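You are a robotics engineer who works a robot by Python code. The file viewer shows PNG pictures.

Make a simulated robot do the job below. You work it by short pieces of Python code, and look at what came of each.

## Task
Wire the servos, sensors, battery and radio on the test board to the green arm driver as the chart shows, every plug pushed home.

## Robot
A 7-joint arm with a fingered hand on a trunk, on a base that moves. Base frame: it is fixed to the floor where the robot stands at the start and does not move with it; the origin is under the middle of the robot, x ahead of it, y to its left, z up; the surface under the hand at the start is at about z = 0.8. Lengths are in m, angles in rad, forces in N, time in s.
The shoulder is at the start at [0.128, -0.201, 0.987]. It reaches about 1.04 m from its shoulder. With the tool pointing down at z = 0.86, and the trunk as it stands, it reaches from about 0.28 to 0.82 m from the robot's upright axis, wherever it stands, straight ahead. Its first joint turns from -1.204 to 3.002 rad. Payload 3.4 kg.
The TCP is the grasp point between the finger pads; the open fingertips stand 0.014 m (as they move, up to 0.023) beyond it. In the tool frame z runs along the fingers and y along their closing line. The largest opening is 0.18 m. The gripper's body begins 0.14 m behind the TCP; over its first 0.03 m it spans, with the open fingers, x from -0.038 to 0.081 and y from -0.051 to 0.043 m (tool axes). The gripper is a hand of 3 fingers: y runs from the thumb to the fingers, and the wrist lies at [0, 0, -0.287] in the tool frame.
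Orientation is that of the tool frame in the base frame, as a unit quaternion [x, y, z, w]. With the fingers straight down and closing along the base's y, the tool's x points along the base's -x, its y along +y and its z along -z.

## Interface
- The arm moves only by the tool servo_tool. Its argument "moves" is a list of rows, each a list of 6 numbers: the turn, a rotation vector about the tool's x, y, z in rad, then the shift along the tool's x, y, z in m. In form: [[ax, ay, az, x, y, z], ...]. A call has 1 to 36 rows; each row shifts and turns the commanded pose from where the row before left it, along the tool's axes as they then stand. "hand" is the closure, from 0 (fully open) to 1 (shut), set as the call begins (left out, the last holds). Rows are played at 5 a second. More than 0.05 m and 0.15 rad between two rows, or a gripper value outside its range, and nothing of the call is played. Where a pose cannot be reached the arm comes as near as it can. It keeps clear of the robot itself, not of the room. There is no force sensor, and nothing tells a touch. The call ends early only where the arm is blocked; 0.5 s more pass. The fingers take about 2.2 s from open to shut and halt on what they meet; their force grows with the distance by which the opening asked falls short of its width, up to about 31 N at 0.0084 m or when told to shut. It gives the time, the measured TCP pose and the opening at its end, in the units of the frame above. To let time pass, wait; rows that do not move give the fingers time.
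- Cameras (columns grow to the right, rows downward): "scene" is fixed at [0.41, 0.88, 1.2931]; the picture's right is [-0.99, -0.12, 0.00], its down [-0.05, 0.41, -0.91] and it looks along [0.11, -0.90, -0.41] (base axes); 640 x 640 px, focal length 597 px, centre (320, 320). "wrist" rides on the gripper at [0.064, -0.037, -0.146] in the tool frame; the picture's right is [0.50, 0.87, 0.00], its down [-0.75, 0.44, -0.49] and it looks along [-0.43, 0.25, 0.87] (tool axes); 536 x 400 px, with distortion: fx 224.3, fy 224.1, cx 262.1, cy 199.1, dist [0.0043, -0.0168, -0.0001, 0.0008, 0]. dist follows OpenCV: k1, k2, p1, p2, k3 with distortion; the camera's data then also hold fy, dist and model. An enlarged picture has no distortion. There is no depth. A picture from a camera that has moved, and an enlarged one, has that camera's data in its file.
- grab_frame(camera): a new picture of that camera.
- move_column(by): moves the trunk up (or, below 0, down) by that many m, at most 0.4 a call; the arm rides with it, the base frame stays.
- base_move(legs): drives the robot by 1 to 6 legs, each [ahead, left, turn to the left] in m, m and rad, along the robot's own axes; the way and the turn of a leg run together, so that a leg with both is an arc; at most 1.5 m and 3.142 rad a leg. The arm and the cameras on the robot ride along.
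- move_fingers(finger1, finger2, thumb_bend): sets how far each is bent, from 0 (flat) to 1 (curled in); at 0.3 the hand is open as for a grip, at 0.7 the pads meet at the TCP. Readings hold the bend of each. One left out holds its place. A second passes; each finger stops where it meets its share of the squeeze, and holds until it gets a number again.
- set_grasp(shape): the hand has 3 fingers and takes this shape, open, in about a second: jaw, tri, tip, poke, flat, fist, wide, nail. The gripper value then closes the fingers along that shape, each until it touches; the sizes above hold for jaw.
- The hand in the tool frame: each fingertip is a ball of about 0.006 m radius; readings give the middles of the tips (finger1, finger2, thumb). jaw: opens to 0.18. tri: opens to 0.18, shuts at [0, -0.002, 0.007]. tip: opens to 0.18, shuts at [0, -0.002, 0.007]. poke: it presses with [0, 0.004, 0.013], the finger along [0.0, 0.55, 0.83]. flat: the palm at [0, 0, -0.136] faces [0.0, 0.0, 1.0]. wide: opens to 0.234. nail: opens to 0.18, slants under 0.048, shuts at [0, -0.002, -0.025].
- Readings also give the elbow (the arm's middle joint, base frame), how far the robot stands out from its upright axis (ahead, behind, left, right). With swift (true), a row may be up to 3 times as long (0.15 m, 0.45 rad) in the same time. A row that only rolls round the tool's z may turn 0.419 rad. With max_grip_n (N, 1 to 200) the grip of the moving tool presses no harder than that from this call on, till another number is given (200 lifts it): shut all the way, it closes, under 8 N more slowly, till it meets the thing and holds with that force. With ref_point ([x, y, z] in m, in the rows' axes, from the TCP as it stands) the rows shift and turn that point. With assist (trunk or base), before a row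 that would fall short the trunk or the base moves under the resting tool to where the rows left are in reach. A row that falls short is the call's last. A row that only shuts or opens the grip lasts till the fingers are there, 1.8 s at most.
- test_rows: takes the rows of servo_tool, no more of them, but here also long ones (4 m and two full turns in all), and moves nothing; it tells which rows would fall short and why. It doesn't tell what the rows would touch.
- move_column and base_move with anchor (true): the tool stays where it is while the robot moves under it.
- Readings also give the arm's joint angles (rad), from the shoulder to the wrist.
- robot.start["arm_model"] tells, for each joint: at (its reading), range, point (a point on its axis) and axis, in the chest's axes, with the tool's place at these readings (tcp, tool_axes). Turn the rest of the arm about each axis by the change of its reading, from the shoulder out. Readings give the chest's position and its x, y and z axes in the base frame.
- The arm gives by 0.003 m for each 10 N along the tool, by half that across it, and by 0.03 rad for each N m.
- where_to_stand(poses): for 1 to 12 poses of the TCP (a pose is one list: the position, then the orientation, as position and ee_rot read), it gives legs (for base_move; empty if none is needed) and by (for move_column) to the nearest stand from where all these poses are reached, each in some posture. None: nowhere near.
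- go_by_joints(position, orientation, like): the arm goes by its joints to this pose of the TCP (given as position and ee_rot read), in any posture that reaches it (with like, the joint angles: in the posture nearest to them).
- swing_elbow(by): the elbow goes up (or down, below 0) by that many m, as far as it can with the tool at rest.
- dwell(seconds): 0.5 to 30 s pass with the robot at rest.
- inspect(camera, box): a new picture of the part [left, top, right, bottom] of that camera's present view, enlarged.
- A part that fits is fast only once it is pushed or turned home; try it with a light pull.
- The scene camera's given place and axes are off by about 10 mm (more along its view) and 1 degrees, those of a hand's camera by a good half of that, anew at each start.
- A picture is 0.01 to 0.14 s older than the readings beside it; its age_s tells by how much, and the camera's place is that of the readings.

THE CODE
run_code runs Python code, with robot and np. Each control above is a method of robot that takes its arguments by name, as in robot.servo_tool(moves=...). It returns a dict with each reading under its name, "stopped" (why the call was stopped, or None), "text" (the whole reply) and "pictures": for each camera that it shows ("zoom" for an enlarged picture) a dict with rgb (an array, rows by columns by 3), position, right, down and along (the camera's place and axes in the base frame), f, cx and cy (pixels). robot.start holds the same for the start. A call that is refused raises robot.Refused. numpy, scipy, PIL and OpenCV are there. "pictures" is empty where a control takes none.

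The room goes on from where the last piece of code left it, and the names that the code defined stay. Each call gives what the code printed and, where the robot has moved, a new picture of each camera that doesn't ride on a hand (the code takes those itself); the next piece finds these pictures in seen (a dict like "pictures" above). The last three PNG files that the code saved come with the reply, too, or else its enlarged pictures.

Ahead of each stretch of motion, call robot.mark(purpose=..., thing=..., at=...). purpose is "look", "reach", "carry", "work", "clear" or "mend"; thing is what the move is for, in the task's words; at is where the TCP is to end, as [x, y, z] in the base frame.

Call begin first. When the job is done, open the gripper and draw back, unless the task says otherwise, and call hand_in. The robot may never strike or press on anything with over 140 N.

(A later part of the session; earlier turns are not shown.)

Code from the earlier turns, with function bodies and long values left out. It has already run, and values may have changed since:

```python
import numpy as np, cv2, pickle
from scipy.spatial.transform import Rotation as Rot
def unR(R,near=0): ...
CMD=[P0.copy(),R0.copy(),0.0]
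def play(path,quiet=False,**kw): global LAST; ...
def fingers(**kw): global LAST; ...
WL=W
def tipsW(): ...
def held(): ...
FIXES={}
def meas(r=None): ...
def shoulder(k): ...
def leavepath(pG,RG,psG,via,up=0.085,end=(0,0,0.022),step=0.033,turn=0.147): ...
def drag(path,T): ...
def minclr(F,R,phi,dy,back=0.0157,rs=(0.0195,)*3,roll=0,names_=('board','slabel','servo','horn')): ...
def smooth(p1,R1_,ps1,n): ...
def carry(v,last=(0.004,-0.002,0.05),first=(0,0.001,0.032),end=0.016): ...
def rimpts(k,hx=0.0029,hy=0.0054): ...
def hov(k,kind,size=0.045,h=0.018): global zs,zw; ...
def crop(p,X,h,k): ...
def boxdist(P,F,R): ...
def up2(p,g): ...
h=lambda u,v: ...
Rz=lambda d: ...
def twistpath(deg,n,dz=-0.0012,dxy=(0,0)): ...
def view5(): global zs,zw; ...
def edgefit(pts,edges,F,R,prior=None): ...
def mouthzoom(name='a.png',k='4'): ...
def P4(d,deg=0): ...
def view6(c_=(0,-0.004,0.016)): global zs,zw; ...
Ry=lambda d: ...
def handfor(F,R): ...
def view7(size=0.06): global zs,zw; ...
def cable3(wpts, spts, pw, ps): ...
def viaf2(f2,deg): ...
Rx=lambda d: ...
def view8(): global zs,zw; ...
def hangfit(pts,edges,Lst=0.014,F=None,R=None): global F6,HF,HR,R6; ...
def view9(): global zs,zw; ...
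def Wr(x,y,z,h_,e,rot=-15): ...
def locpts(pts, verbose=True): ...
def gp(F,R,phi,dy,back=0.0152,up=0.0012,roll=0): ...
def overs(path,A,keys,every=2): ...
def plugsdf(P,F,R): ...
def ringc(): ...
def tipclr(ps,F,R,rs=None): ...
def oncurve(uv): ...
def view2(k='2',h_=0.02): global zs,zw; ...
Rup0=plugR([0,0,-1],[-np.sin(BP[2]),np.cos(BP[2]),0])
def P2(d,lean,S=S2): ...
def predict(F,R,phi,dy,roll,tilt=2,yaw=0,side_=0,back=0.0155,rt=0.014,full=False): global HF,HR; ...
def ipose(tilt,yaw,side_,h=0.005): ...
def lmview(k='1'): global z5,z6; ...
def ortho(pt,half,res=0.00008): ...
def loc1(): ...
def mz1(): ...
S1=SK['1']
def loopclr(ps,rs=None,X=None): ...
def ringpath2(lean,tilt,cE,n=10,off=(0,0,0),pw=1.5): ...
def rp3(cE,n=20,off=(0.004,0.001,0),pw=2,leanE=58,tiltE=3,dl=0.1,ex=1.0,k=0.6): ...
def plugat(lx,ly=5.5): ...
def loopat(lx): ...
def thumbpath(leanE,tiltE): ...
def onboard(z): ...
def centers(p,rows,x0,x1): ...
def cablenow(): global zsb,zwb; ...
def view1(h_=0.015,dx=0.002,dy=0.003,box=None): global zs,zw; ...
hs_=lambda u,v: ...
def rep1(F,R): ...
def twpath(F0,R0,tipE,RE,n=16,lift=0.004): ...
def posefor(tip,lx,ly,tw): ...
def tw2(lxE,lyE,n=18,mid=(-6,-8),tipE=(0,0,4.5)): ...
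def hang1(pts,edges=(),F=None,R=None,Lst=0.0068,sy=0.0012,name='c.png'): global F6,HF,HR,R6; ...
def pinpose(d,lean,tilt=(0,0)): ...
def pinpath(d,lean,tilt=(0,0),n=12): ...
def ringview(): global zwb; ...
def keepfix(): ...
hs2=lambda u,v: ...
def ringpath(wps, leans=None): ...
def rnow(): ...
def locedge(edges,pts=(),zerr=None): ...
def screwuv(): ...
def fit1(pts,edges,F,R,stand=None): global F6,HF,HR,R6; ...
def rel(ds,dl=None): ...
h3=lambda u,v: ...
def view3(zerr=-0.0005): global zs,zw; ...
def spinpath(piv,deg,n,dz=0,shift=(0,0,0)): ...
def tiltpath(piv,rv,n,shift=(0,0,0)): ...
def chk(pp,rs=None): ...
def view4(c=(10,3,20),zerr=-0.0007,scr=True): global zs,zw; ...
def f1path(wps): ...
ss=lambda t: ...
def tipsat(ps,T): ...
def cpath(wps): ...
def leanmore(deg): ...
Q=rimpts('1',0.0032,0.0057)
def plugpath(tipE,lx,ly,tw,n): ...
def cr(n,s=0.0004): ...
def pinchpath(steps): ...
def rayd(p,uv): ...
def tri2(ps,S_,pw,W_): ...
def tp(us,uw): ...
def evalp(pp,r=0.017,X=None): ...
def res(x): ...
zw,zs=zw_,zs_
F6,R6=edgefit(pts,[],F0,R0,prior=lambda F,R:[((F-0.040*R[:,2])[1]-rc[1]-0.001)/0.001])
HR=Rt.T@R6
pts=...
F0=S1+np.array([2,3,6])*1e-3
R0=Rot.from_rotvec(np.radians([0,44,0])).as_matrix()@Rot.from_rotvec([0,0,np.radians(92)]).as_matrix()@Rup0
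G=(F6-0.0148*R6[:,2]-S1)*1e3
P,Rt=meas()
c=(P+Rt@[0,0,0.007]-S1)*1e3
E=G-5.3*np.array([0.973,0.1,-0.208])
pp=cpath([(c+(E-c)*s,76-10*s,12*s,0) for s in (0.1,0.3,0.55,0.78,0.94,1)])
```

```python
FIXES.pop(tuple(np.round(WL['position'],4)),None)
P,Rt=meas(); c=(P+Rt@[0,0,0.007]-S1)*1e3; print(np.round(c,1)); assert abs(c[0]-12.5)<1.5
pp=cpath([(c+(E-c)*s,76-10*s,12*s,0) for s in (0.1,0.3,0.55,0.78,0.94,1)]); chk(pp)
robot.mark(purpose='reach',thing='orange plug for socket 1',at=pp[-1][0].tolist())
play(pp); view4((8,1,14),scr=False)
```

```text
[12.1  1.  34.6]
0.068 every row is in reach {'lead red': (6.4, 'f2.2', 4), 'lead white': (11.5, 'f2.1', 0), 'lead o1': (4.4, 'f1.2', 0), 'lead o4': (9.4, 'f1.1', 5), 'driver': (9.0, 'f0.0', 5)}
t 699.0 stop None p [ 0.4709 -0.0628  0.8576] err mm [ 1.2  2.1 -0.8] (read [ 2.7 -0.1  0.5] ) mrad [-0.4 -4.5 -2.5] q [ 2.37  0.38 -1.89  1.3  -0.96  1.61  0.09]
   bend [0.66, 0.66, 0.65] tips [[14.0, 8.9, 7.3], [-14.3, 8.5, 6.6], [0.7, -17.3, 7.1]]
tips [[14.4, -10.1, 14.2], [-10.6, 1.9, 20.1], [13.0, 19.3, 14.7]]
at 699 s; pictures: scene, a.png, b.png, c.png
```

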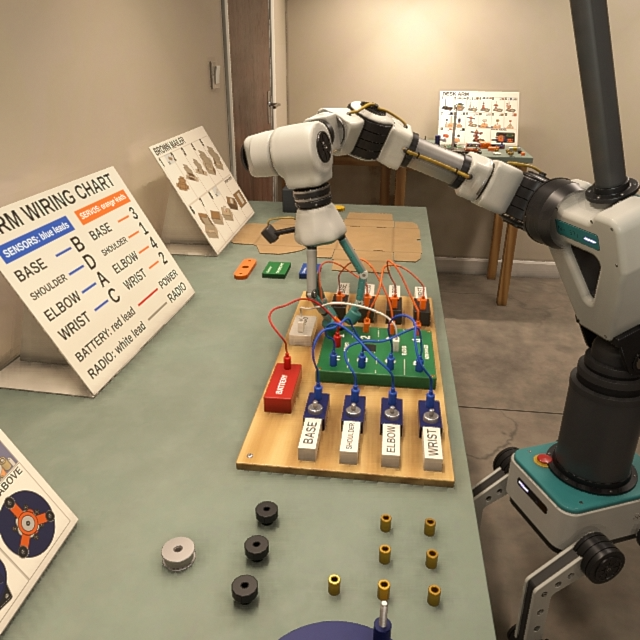

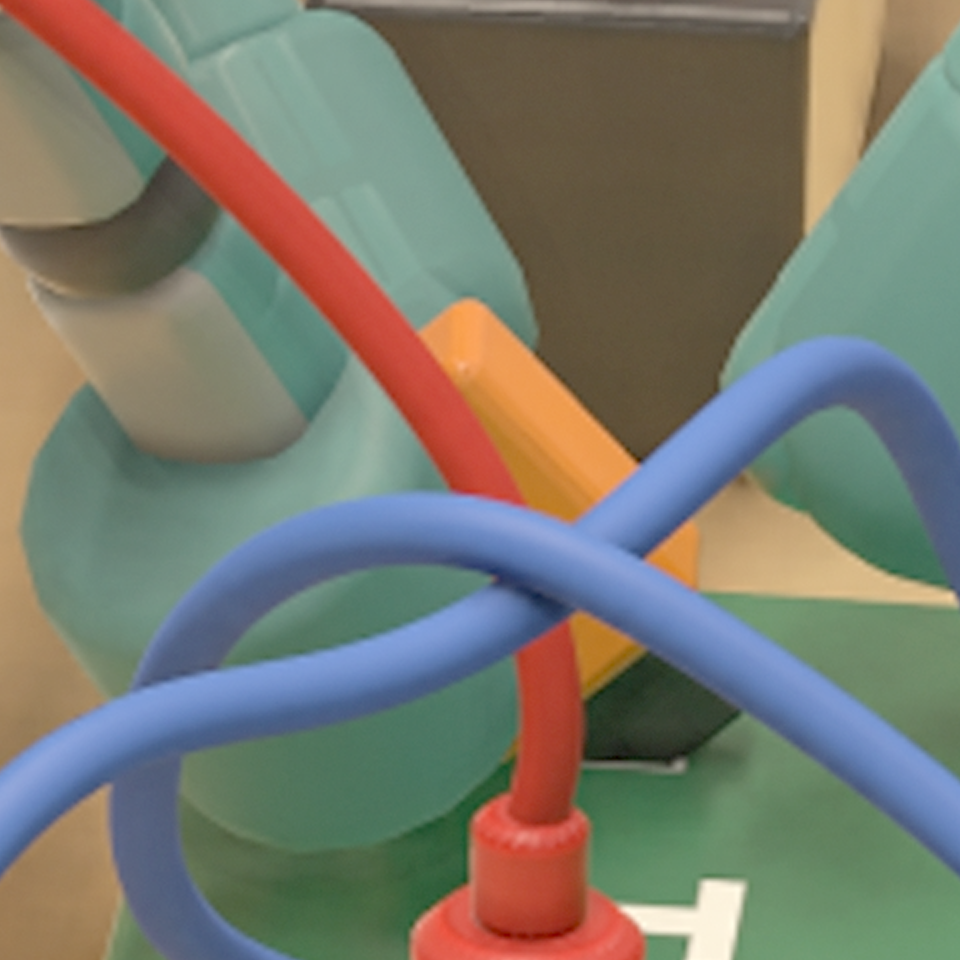

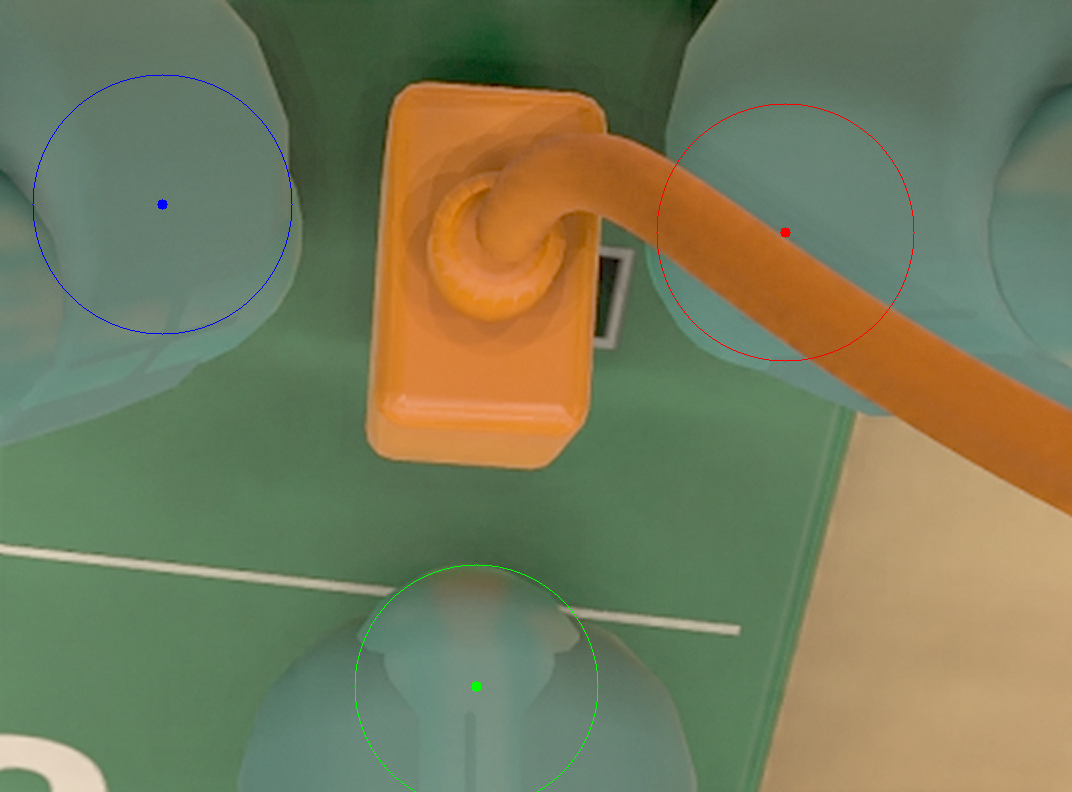

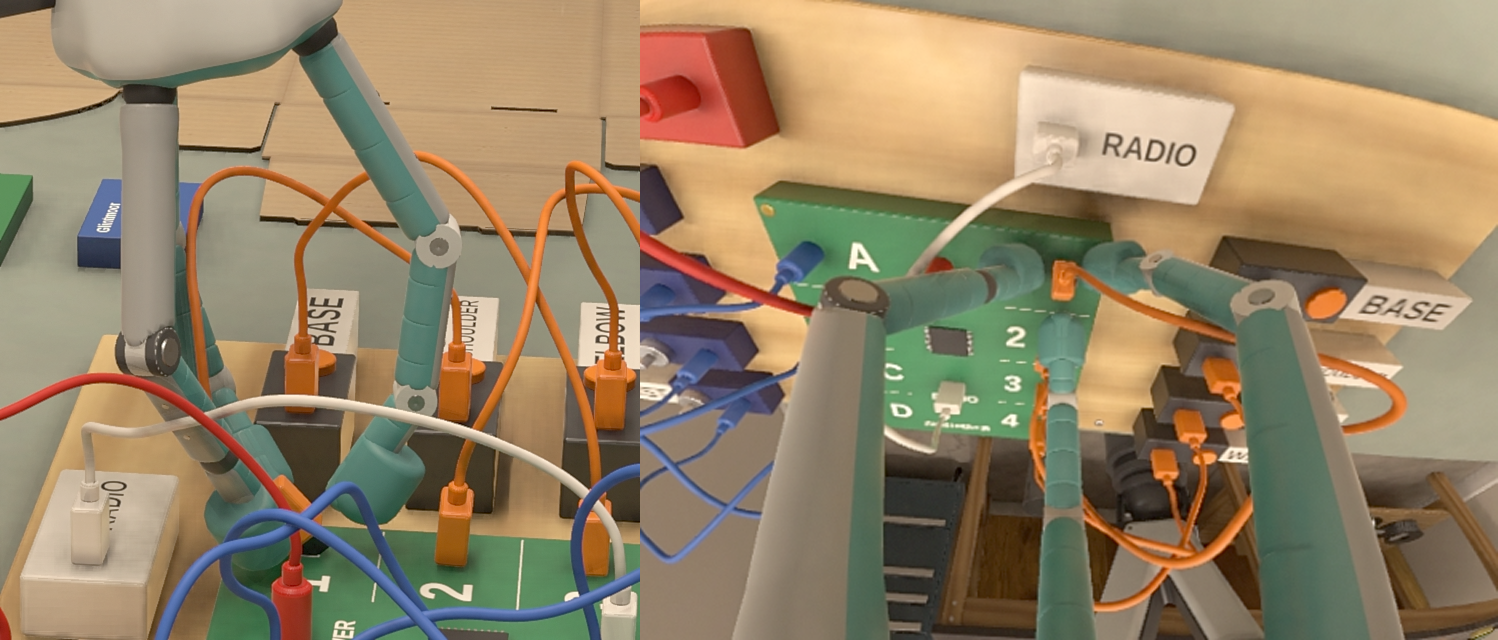

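```python
robot.mark(purpose='reach',thing='orange plug for socket 1',at=CMD[0].tolist())
fingers(finger1=0.695,thumb_bend=0.695); view4((8,1,14),scr=False)
```

```text
t 700.2 stop None p [ 0.4712 -0.0628  0.8575] err mm [ 1.5  2.1 -0.9] (read [ 3.  -0.1  0.4] ) mrad [-0.7 -3.5 -3.2] q [ 2.37  0.38 -1.89  1.29 -0.96  1.61  0.09]
   bend [0.68, 0.66, 0.69] tips [[9.3, 5.7, 7.9], [-14.3, 8.5, 6.6], [0.0, -9.2, 8.1]]
tips [[11.6, -5.3, 14.1], [-10.3, 1.8, 20.0], [9.2, 12.1, 14.4]]
at 700 s; pictures: scene, a.png, b.png, c.png
```

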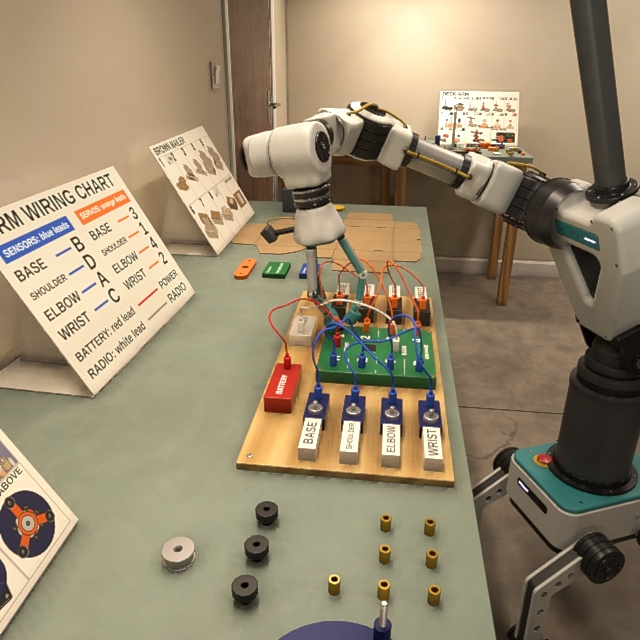

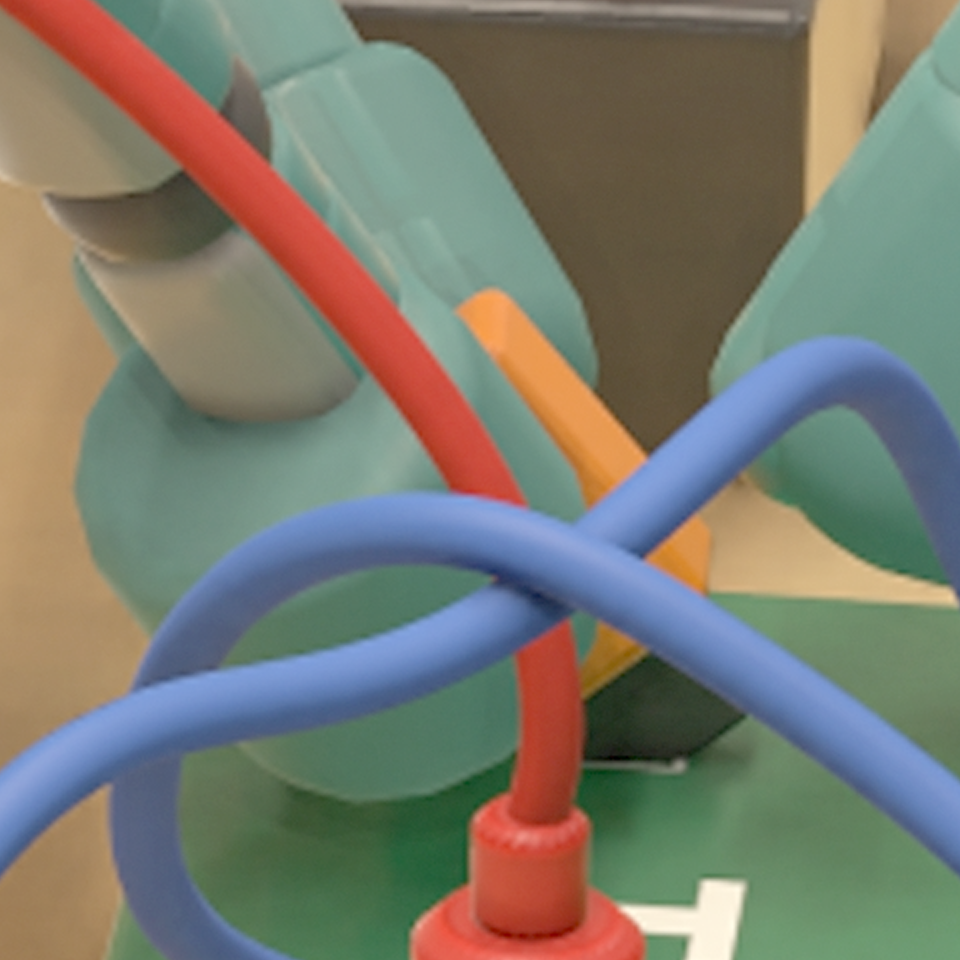

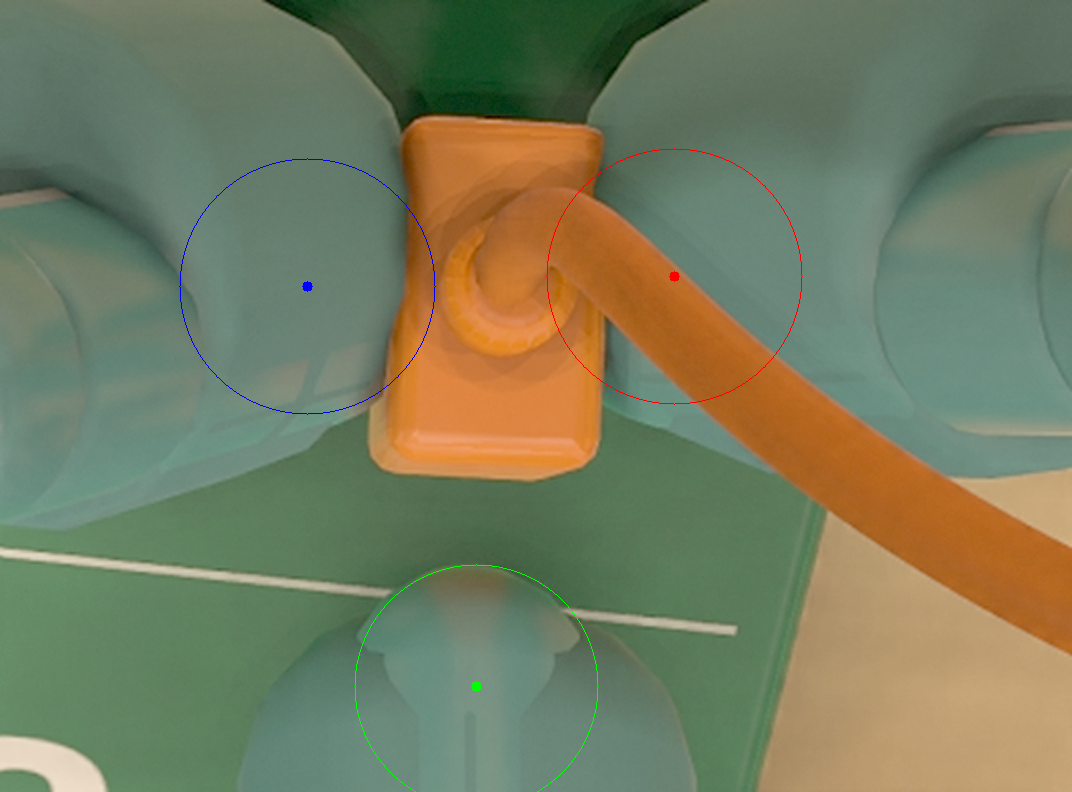

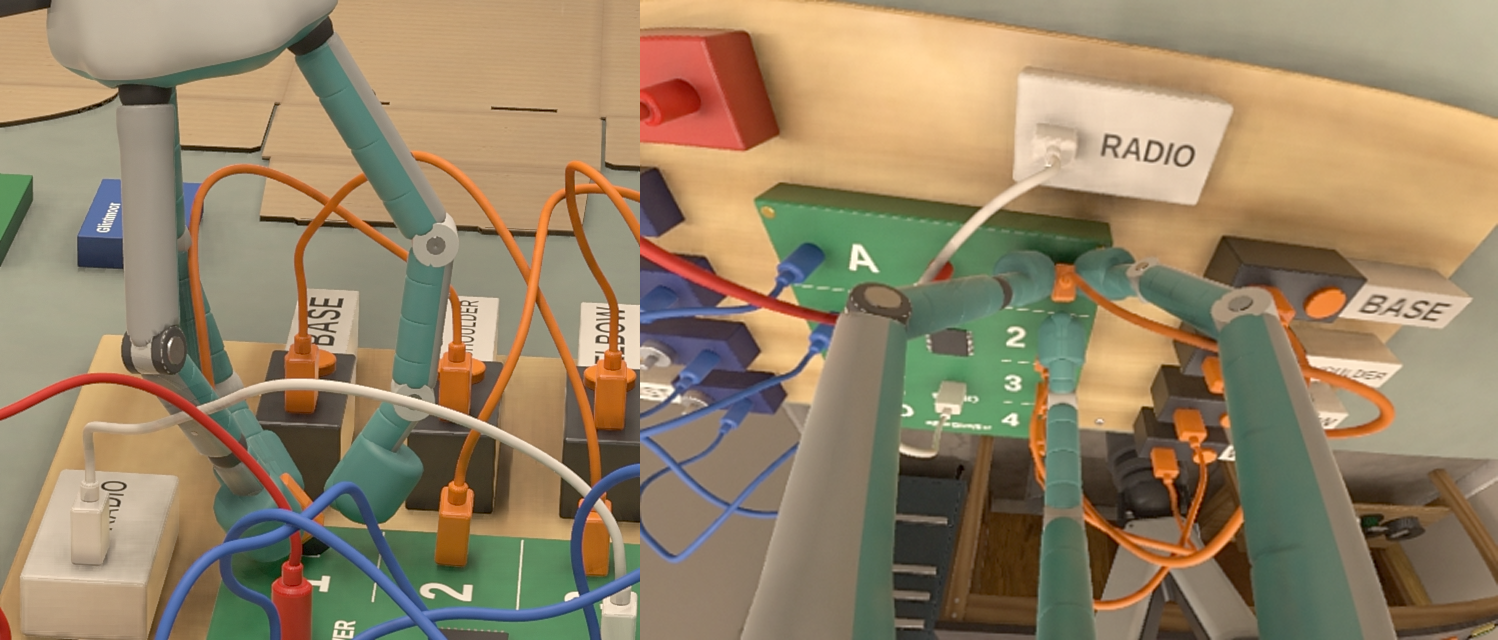

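```python
SE=lambda x,y:S1+np.array([x,y,0])*1e-3
pts=[('w',cr('rt1'),h(410,120)),('w',cr('rb1'),h(600,130)),('w',cr('rt2'),h(390,450)),('w',cr('rb2'),h(592,460)),('w',cr('ft2'),h(374,468)),('w',[0,0,-0.0255],h(510,290)),
     ('s',cr('rb2'),h3(493,292)),('s',cr('fb2'),h3(707,525))]
fit1(pts,[('w','ft2','fb2',h(480,479)),('s','rb2','fb2',h3(600,402)),('s','ft1','ft2',h3(610,678)),('s',[-0.0045,0.002,0.0073],[0.0045,0.002,0.0073],h3(720,738))],F6,R6)
TW=tipsW(); print(np.round(((TW[0]+TW[2])/2-S1)*1e3,1))
```

```text
res [ 0.8  0.6 -0.6  0.8  0.7 -0.1 -1.3  0.   0.3  0.1 -0.  -0.4 -0.4  0.1 -0.1  0.7 -0.3 -0.2  0.4 -0.1]
front [1.4 3.9 6.2] tongue [-3.6  4.1  0.6] top leans [41.5 -1.4] twist 92.8 boot [18.6  3.3 25.7]
  corners [[-0.2, 2.2, -2.4], [-0.2, 6.2, -2.3], [-7.0, 2.0, 3.5], [-7.0, 6.0, 3.6]]
tips in plug [[-2.3, -9.0, -12.9], [17.9, -1.7, -2.6], [-0.6, 8.4, -11.1]] ringc in plug [ 6.6 -1.5 -8. ]
[10.4  3.4 14.3]
at 700 s; pictures: a.png
```

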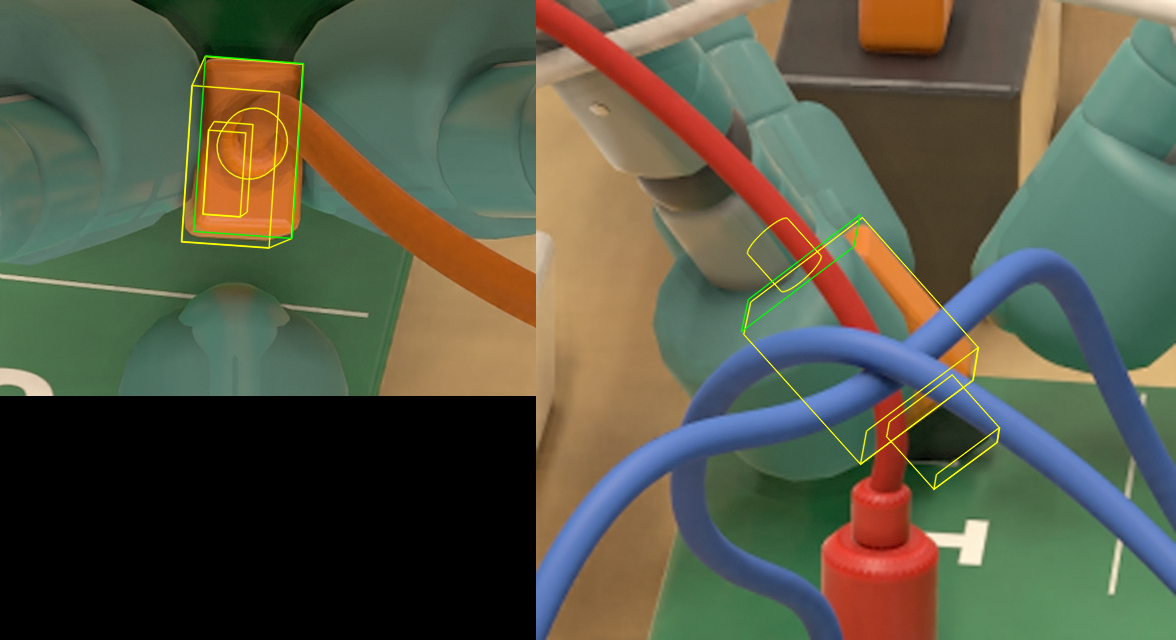

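```python
def arc(th,pre): 
    t=np.radians(th); return np.array([(19.8-pre)*np.sin(t),0,(19.8-pre)*np.cos(t)])
pp=rel([arc(th,pre)-arc(41.3,0) for th,pre in [(41,1.2),(37.5,2),(31.5,2.3),(24.5,2.6),(17.5,2.8),(12,2.9),(9.5,2.9)]]); chk(pp)
robot.mark(purpose='work',thing='orange plug for socket 1',at=pp[-1][0].tolist())
play(pp); view4((2,1,14),scr=False)
```

```text
0.0 every row is in reach {'driver': (8.8, 'f0.0', 0), 'lead red': (8.8, 'f2.2', 4), 'lead o4': (-0.4, 'f1.1', 6), 'lead white': (10.8, 'f2.1', 6), 'lead o1': (9.2, 'f1.2', 6), 'plug 2': (7.3, 'f1.0', 6)}
t 701.8 stop None p [ 0.4613 -0.0649  0.8609] err mm [1.9 0.  0.6] (read [3.7 0.1 0.2] ) mrad [ 1.7 -4.9 -1.8] q [ 2.38  0.38 -1.88  1.32 -0.96  1.6   0.12]
   bend [0.68, 0.66, 0.69] tips [[9.7, 6.7, 7.9], [-14.3, 8.5, 6.6], [-0.9, -10.3, 7.4]]
tips [[1.8, -8.4, 17.4], [-20.1, -0.3, 23.3], [-0.8, 11.4, 18.5]]
at 702 s; pictures: scene, a.png, b.png, c.png
```

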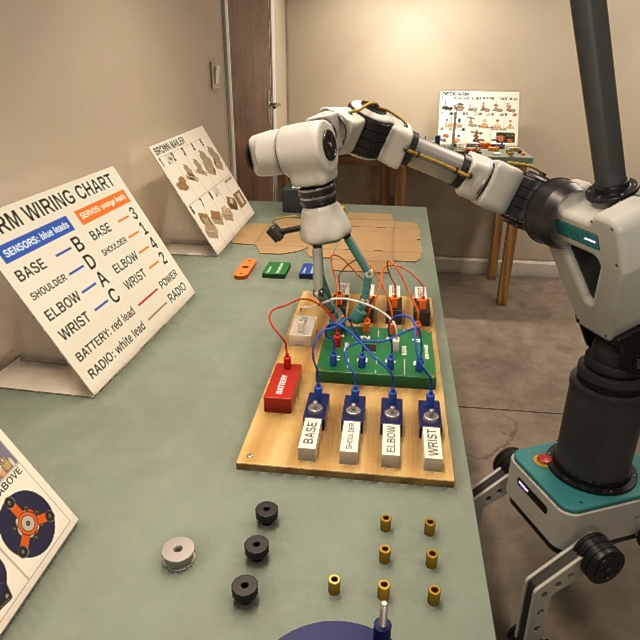

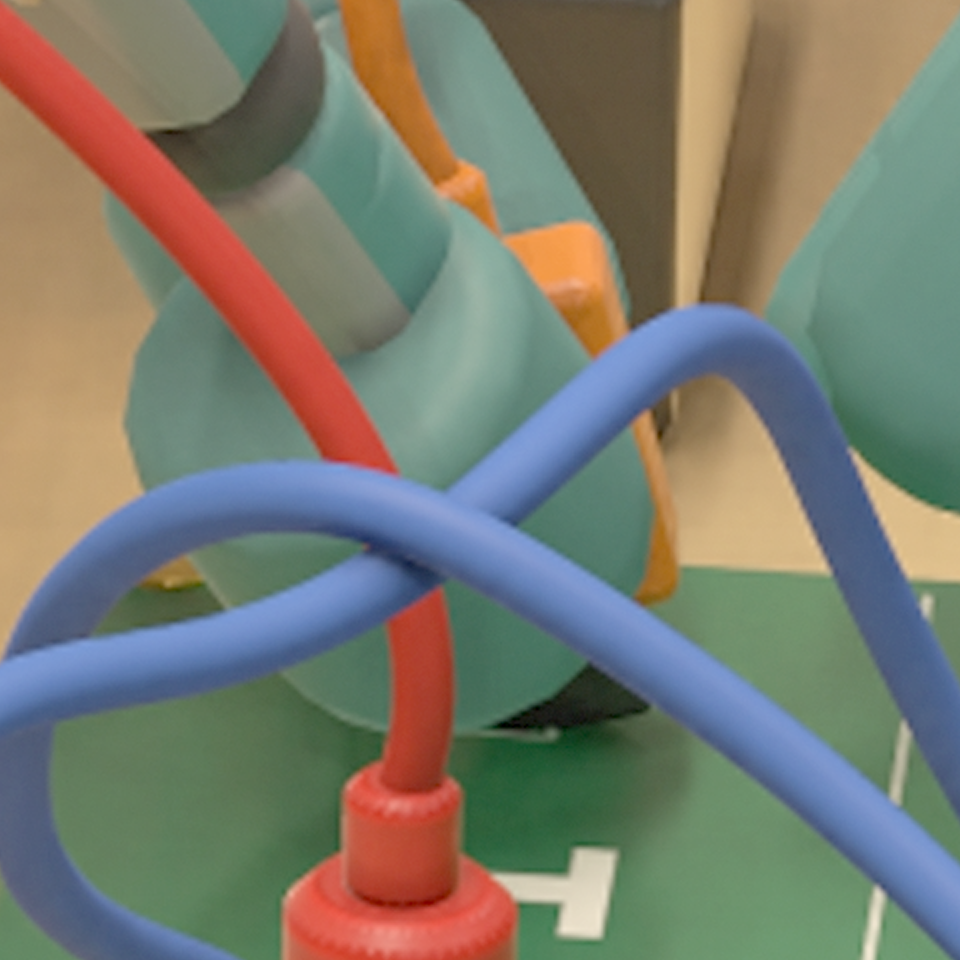

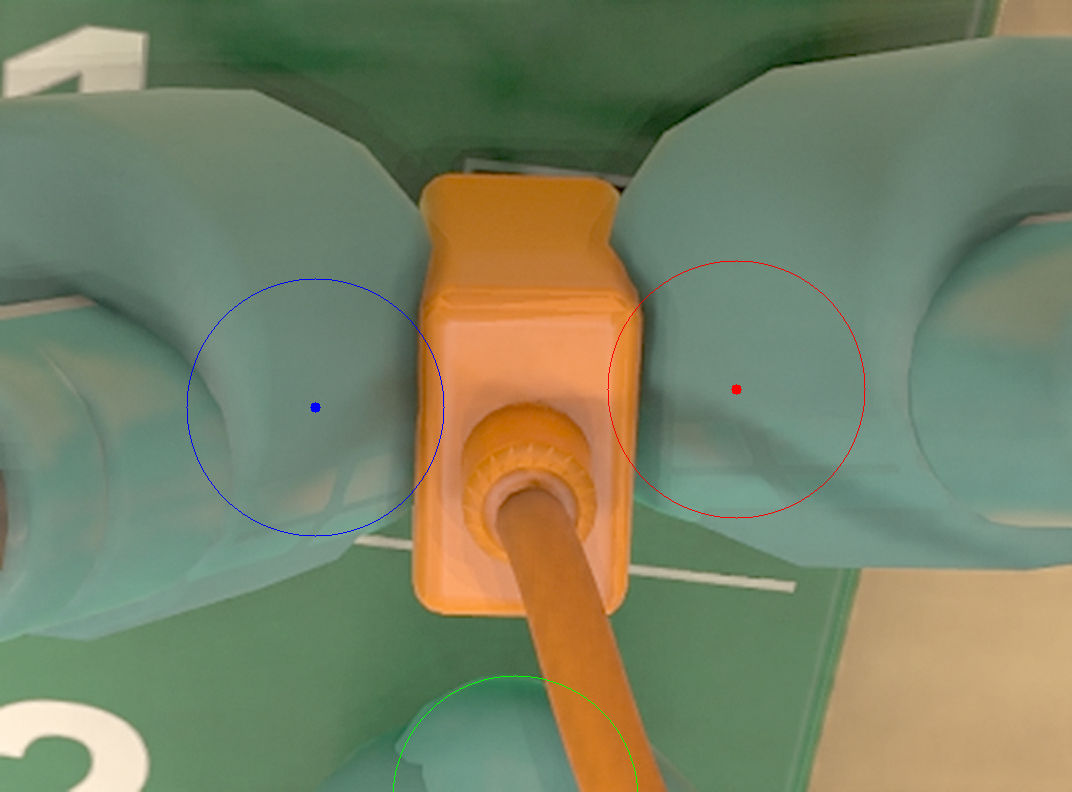

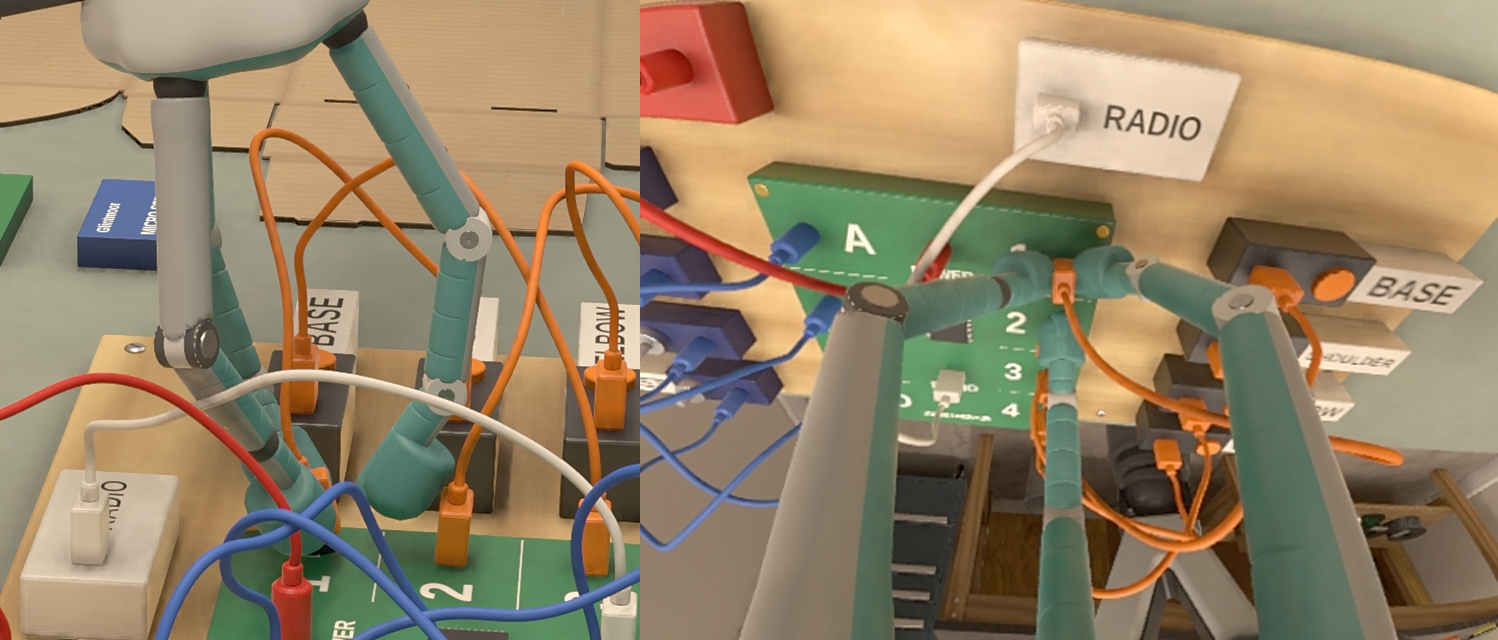

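```python
locedge([(zw,Q[1],Q[2],h(600,173))],[(zw,Q[1],h(463,157))],zerr=0.0008)
pts=[('w',cr('rt1'),h(428,298)),('w',cr('rb1'),h(637,300)),('w',cr('rt2'),h(420,607)),('w',cr('rb2'),h(620,608)),('w',cr('ft1'),h(430,179)),('w',cr('fb1'),h(614,183)),('w',[0,0,-0.0255],h(532,502)),
     ('s',cr('rb2'),h3(592,227)),('s',cr('rt2'),h3(585,292)),('s',cr('ft2'),h3(672,594)),('s','nt2',h3(652,712))]
F0=S1+np.array([-1,3,7])*1e-3; R0=Rot.from_rotvec(np.radians([0,15,0])).as_matrix()@Rot.from_rotvec([0,0,np.radians(93)]).as_matrix()@Rup0
fit1(pts,[],F0,R0); print(np.round(HR,2))
```

```text
fix [-0.3 -0.6 -0.7  0.8 -0.3 -0.1] [ 0.   -0.01 -0.02 -0.04] true err [2.9 0.5 0.7]
res [ 1.   0.2 -1.1  0.3  1.2 -0.4 -0.8 -0.3  1.2  0.2 -0.5  0.2 -0.2  0.2 -0.5  0.2  0.1 -0.3 -0.2 -0.3  0.1  0.6]
front [-1.9  1.8  6.4] tongue [-3.9  1.7 -0.8] top leans [15.3  0.7] twist 96.2 boot [ 5.   2.1 31.5]
  corners [[0.6, 0.1, -2.0], [0.3, 4.1, -2.0], [-8.0, -0.7, 0.4], [-8.4, 3.3, 0.4]]
tips in plug [[-0.7, -10.0, -11.8], [21.2, 0.0, -11.8], [0.4, 10.0, -12.4]] ringc in plug [  8.2  -0.4 -11.9]
[[-0.87 -0.48 -0.05]
 [ 0.48 -0.88  0.04]
 [-0.06  0.01  1.  ]]
at 702 s; pictures: a.png
```

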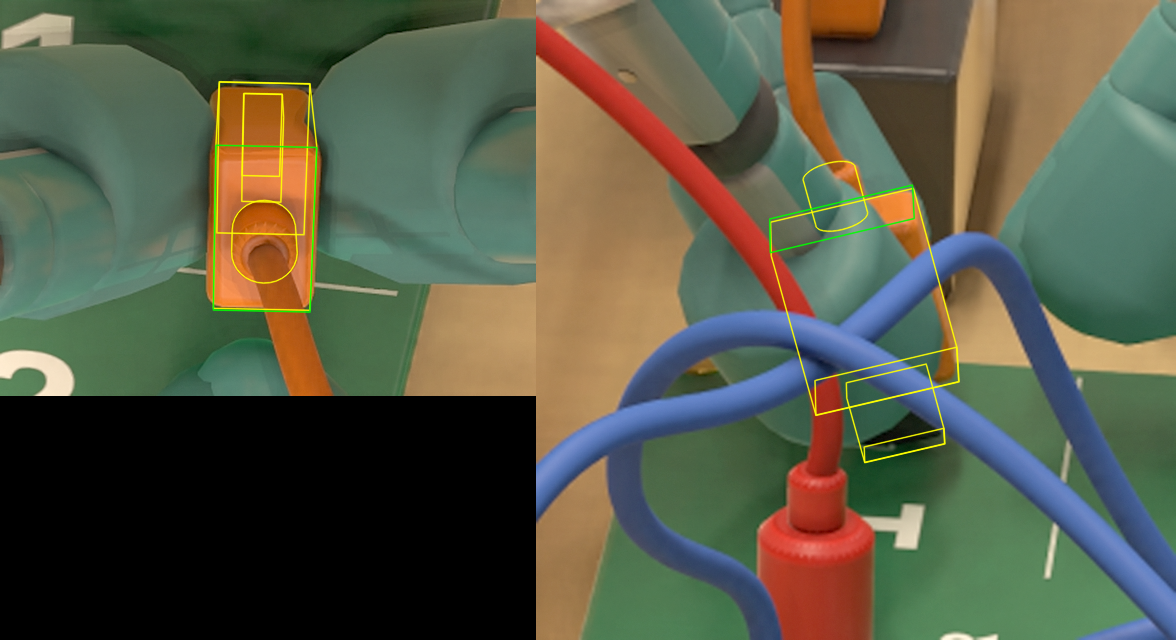

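```python
robot.mark(purpose='reach',thing='orange plug for socket 1',at=CMD[0].tolist())
fingers(finger2=0.69); view4((2,1,14),scr=False)
```

```text
t 702.7 stop None p [ 0.4608 -0.0642  0.8603] err mm [1.4 0.7 0.1] (read [ 2.7  0.9 -0.4] ) mrad [ 0.1 -3.2 -3.7] q [ 2.38  0.38 -1.88  1.33 -0.96  1.6   0.12]
   bend [0.68, 0.69, 0.69] tips [[8.8, 7.0, 7.9], [-9.4, 5.2, 7.3], [0.8, -9.0, 7.4]]
tips [[0.3, -7.6, 17.1], [-15.1, 1.5, 21.0], [-0.3, 10.2, 17.8]]
at 703 s; pictures: scene, a.png, b.png, c.png
```

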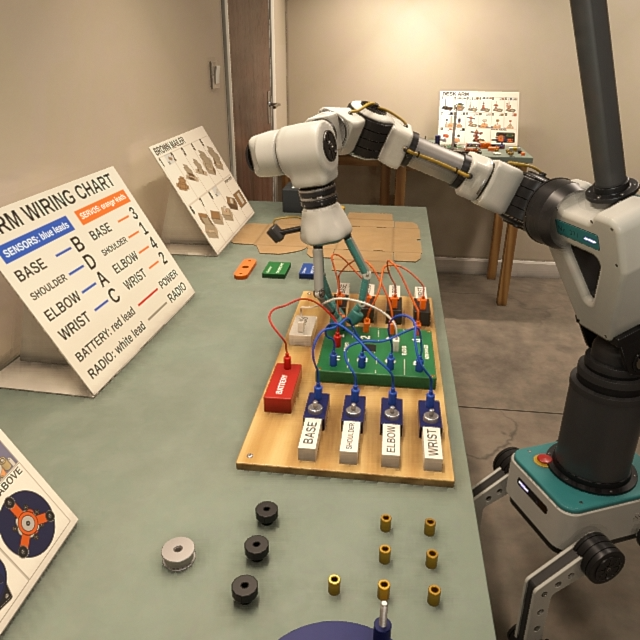

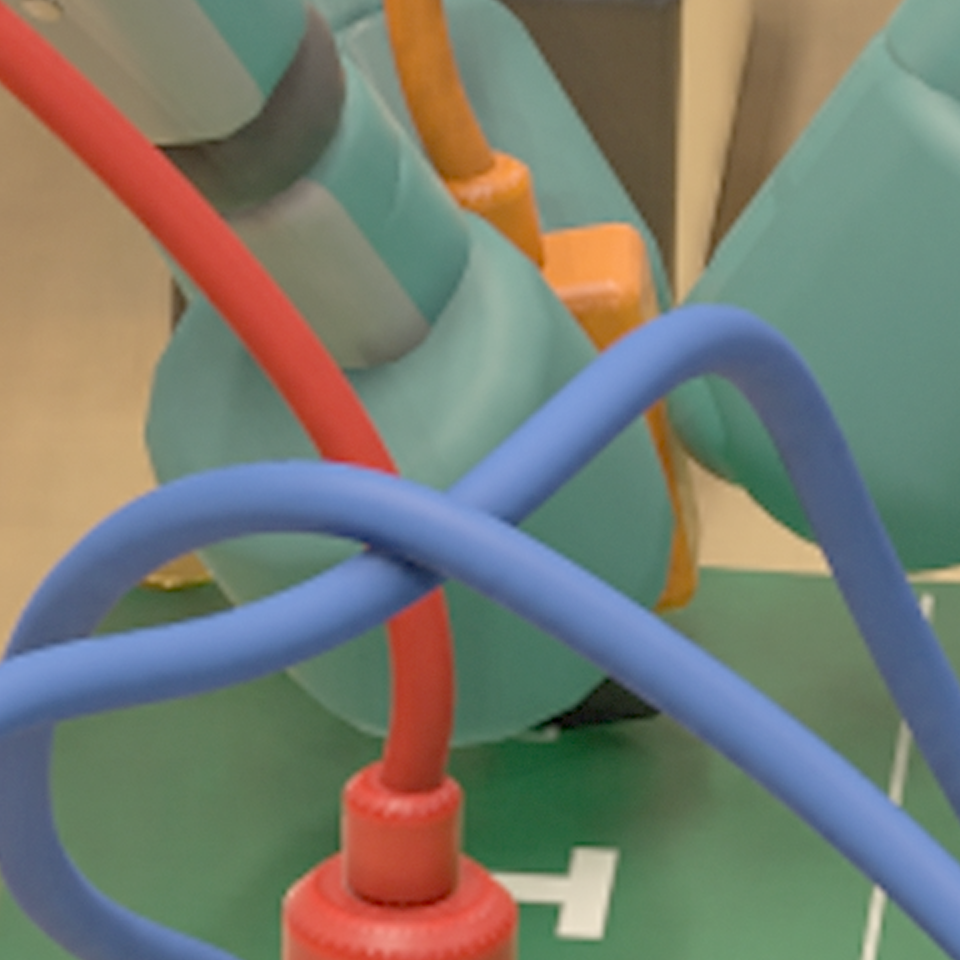

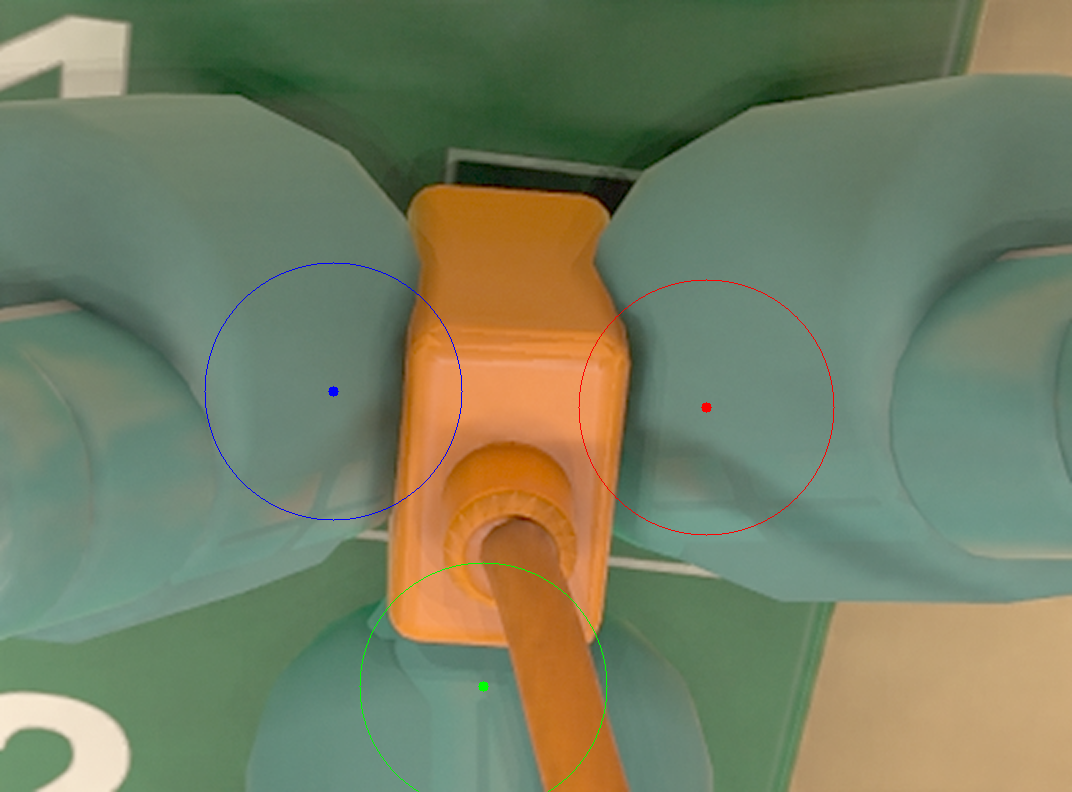

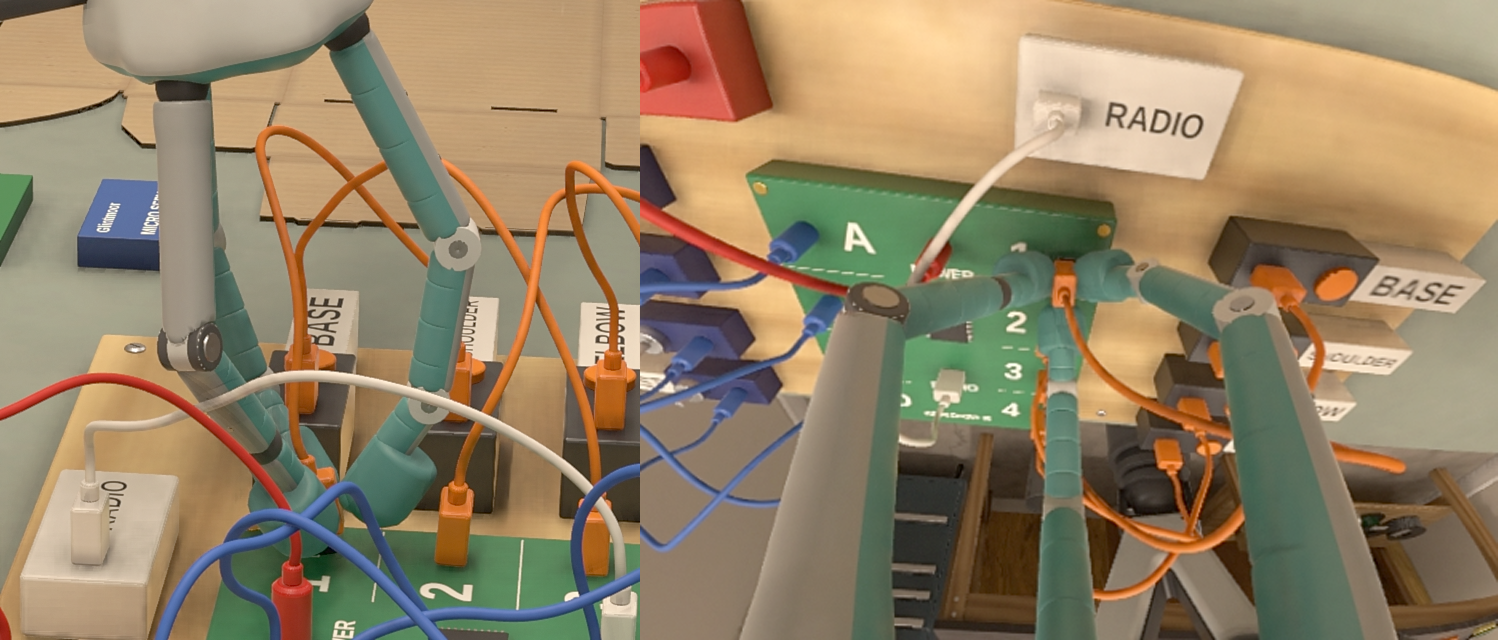

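```python
locedge([(zw,Q[1],Q[2],h(630,171))],[(zw,Q[1],h(447,149))],zerr=0.0003)
pts=[('w',cr('rt1'),h(413,338)),('w',cr('rb1'),h(626,346)),('w',cr('rt2'),h(396,633)),('w',cr('rb2'),h(594,640)),('w',cr('ft1'),h(418,190)),('w',cr('fb1'),h(601,201)),('w',[0,0,-0.0255],h(511,548)),
     ('s',cr('rb2'),h3(635,229)),('s',cr('rt2'),h3(625,297)),('s',cr('ft2'),h3(690,600)),('s','nt2',h3(660,716))]
fit1(pts,[],F6,R6); print(np.round(HR,2))
def plugpath2(W):
    P,Rt=meas(); dP=CMD[0]-P; dR=CMD[1]@Rt.T; out=[]; ps=CMD[2]
    for tip,lx,ly,tw in W:
        R=Rot.from_rotvec(np.radians([-ly,lx,0])).as_matrix()@Rot.from_rotvec([0,0,np.radians(tw)]).as_matrix()@Rup0
        p,Rh=handfor(S1+np.array(tip)*1e-3-0.0073*R[:,2],R); Rh=dR@Rh; ps=unR(Rh,ps)[1]; out.append((p+dP,Rh,ps))
    return out
```

```text
fix [-0.1 -0.4 -0.5  0.5 -0.1 -0.1] [ 0.02 -0.    0.01 -0.03] true err [2.1 0.9 0.2]
res [ 1.   0.2 -1.3  0.2  1.2 -0.3 -0.7 -0.2  1.2  0.3 -0.4  0.1 -0.2  0.2 -0.5  0.2  0.  -0.3 -0.2 -0.2  0.1  0.6]
front [-2.8  1.7  6.6] tongue [-4.3  1.6 -0.7] top leans [11.6  1.1] twist 94.5 boot [ 2.4  2.2 32.1]
  corners [[0.2, -0.2, -1.6], [-0.0, 3.8, -1.7], [-8.6, -0.7, 0.2], [-8.8, 3.3, 0.2]]
tips in plug [[-1.1, -9.4, -11.0], [14.3, 0.5, -11.8], [-1.3, 8.4, -11.8]] ringc in plug [  4.   -0.4 -11.5]
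[[-0.89 -0.46  0.01]
 [ 0.46 -0.89  0.02]
 [ 0.    0.02  1.  ]]
at 703 s; pictures: a.png
```

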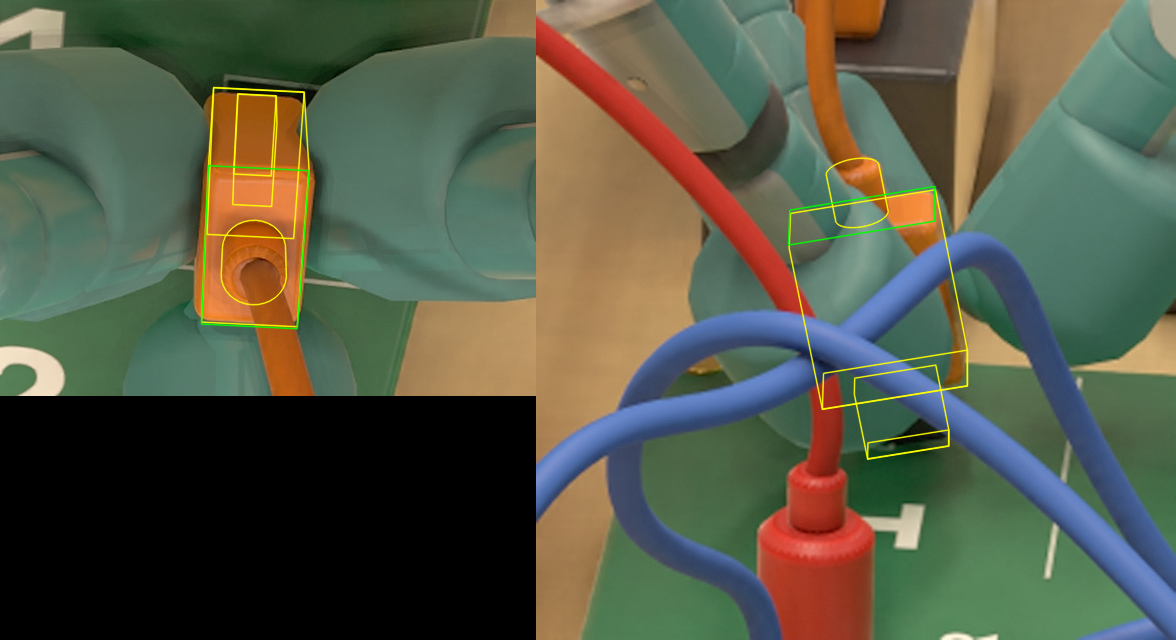

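```python
W=[((-3.7,1.6,2.5),11.6,1.1,94.5),((-2,1.4,5),11.5,1,98),((0,1.2,6),11,1,105),((1.5,1,6),10.3,0.8,112.5),((2.5,0.8,6),9.4,0.7,120.5),((3,0.6,6),8.2,0.5,128.5),((3,0.5,6),6.8,0.4,136.5),((2.6,0.4,6),5.3,0.3,144.5),((2,0.3,5.6),3.8,0.2,152.5),((1.4,0.2,5.2),2.4,0.1,160.5),((0.8,0.1,4.6),1.2,0,168.5),((0.3,0,4),0.3,0,175.5),((0,0,3.5),0,0,179.5)]
pp=plugpath2(W); chk(pp)
robot.mark(purpose='carry',thing='orange plug to socket 1',at=pp[-1][0].tolist())
play(pp); view4((0,1,14),scr=False); rep1(*held())
```

```text
0.142 every row is in reach {'lead red': (10.4, 'f2.2', 0), 'lead white': (-6.1, 'f2.1', 7), 'lead o4': (6.2, 'f1.1', 0), 'lead o1': (-3.2, 'f1.2', 6)}
t 705.9 stop None p [ 0.4631 -0.072   0.8636] err mm [ 2.  -1.  -0.5] (read [1.5 0.1 0.1] ) mrad [-3.5 -6.  -3.4] q [ 2.33  0.42 -1.71  1.46 -1.21  1.64 -1.21]
   bend [0.68, 0.69, 0.69] tips [[8.8, 7.0, 7.9], [-9.4, 5.2, 7.3], [0.8, -9.0, 7.4]]
tips [[9.4, -1.2, 21.1], [-1.0, -16.2, 21.9], [-8.5, -0.4, 21.9]]
front [-0.  -2.  10.1] tongue [-0.  -2.   2.6] top leans [-0.1  0.2] twist 179.5 boot [-0.1 -1.9 36.1]
  corners [[2.1, 2.4, 2.6], [-1.9, 2.5, 2.5], [1.8, -6.6, 2.6], [-2.2, -6.5, 2.6]]
at 706 s; pictures: scene, a.png, b.png, c.png
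```

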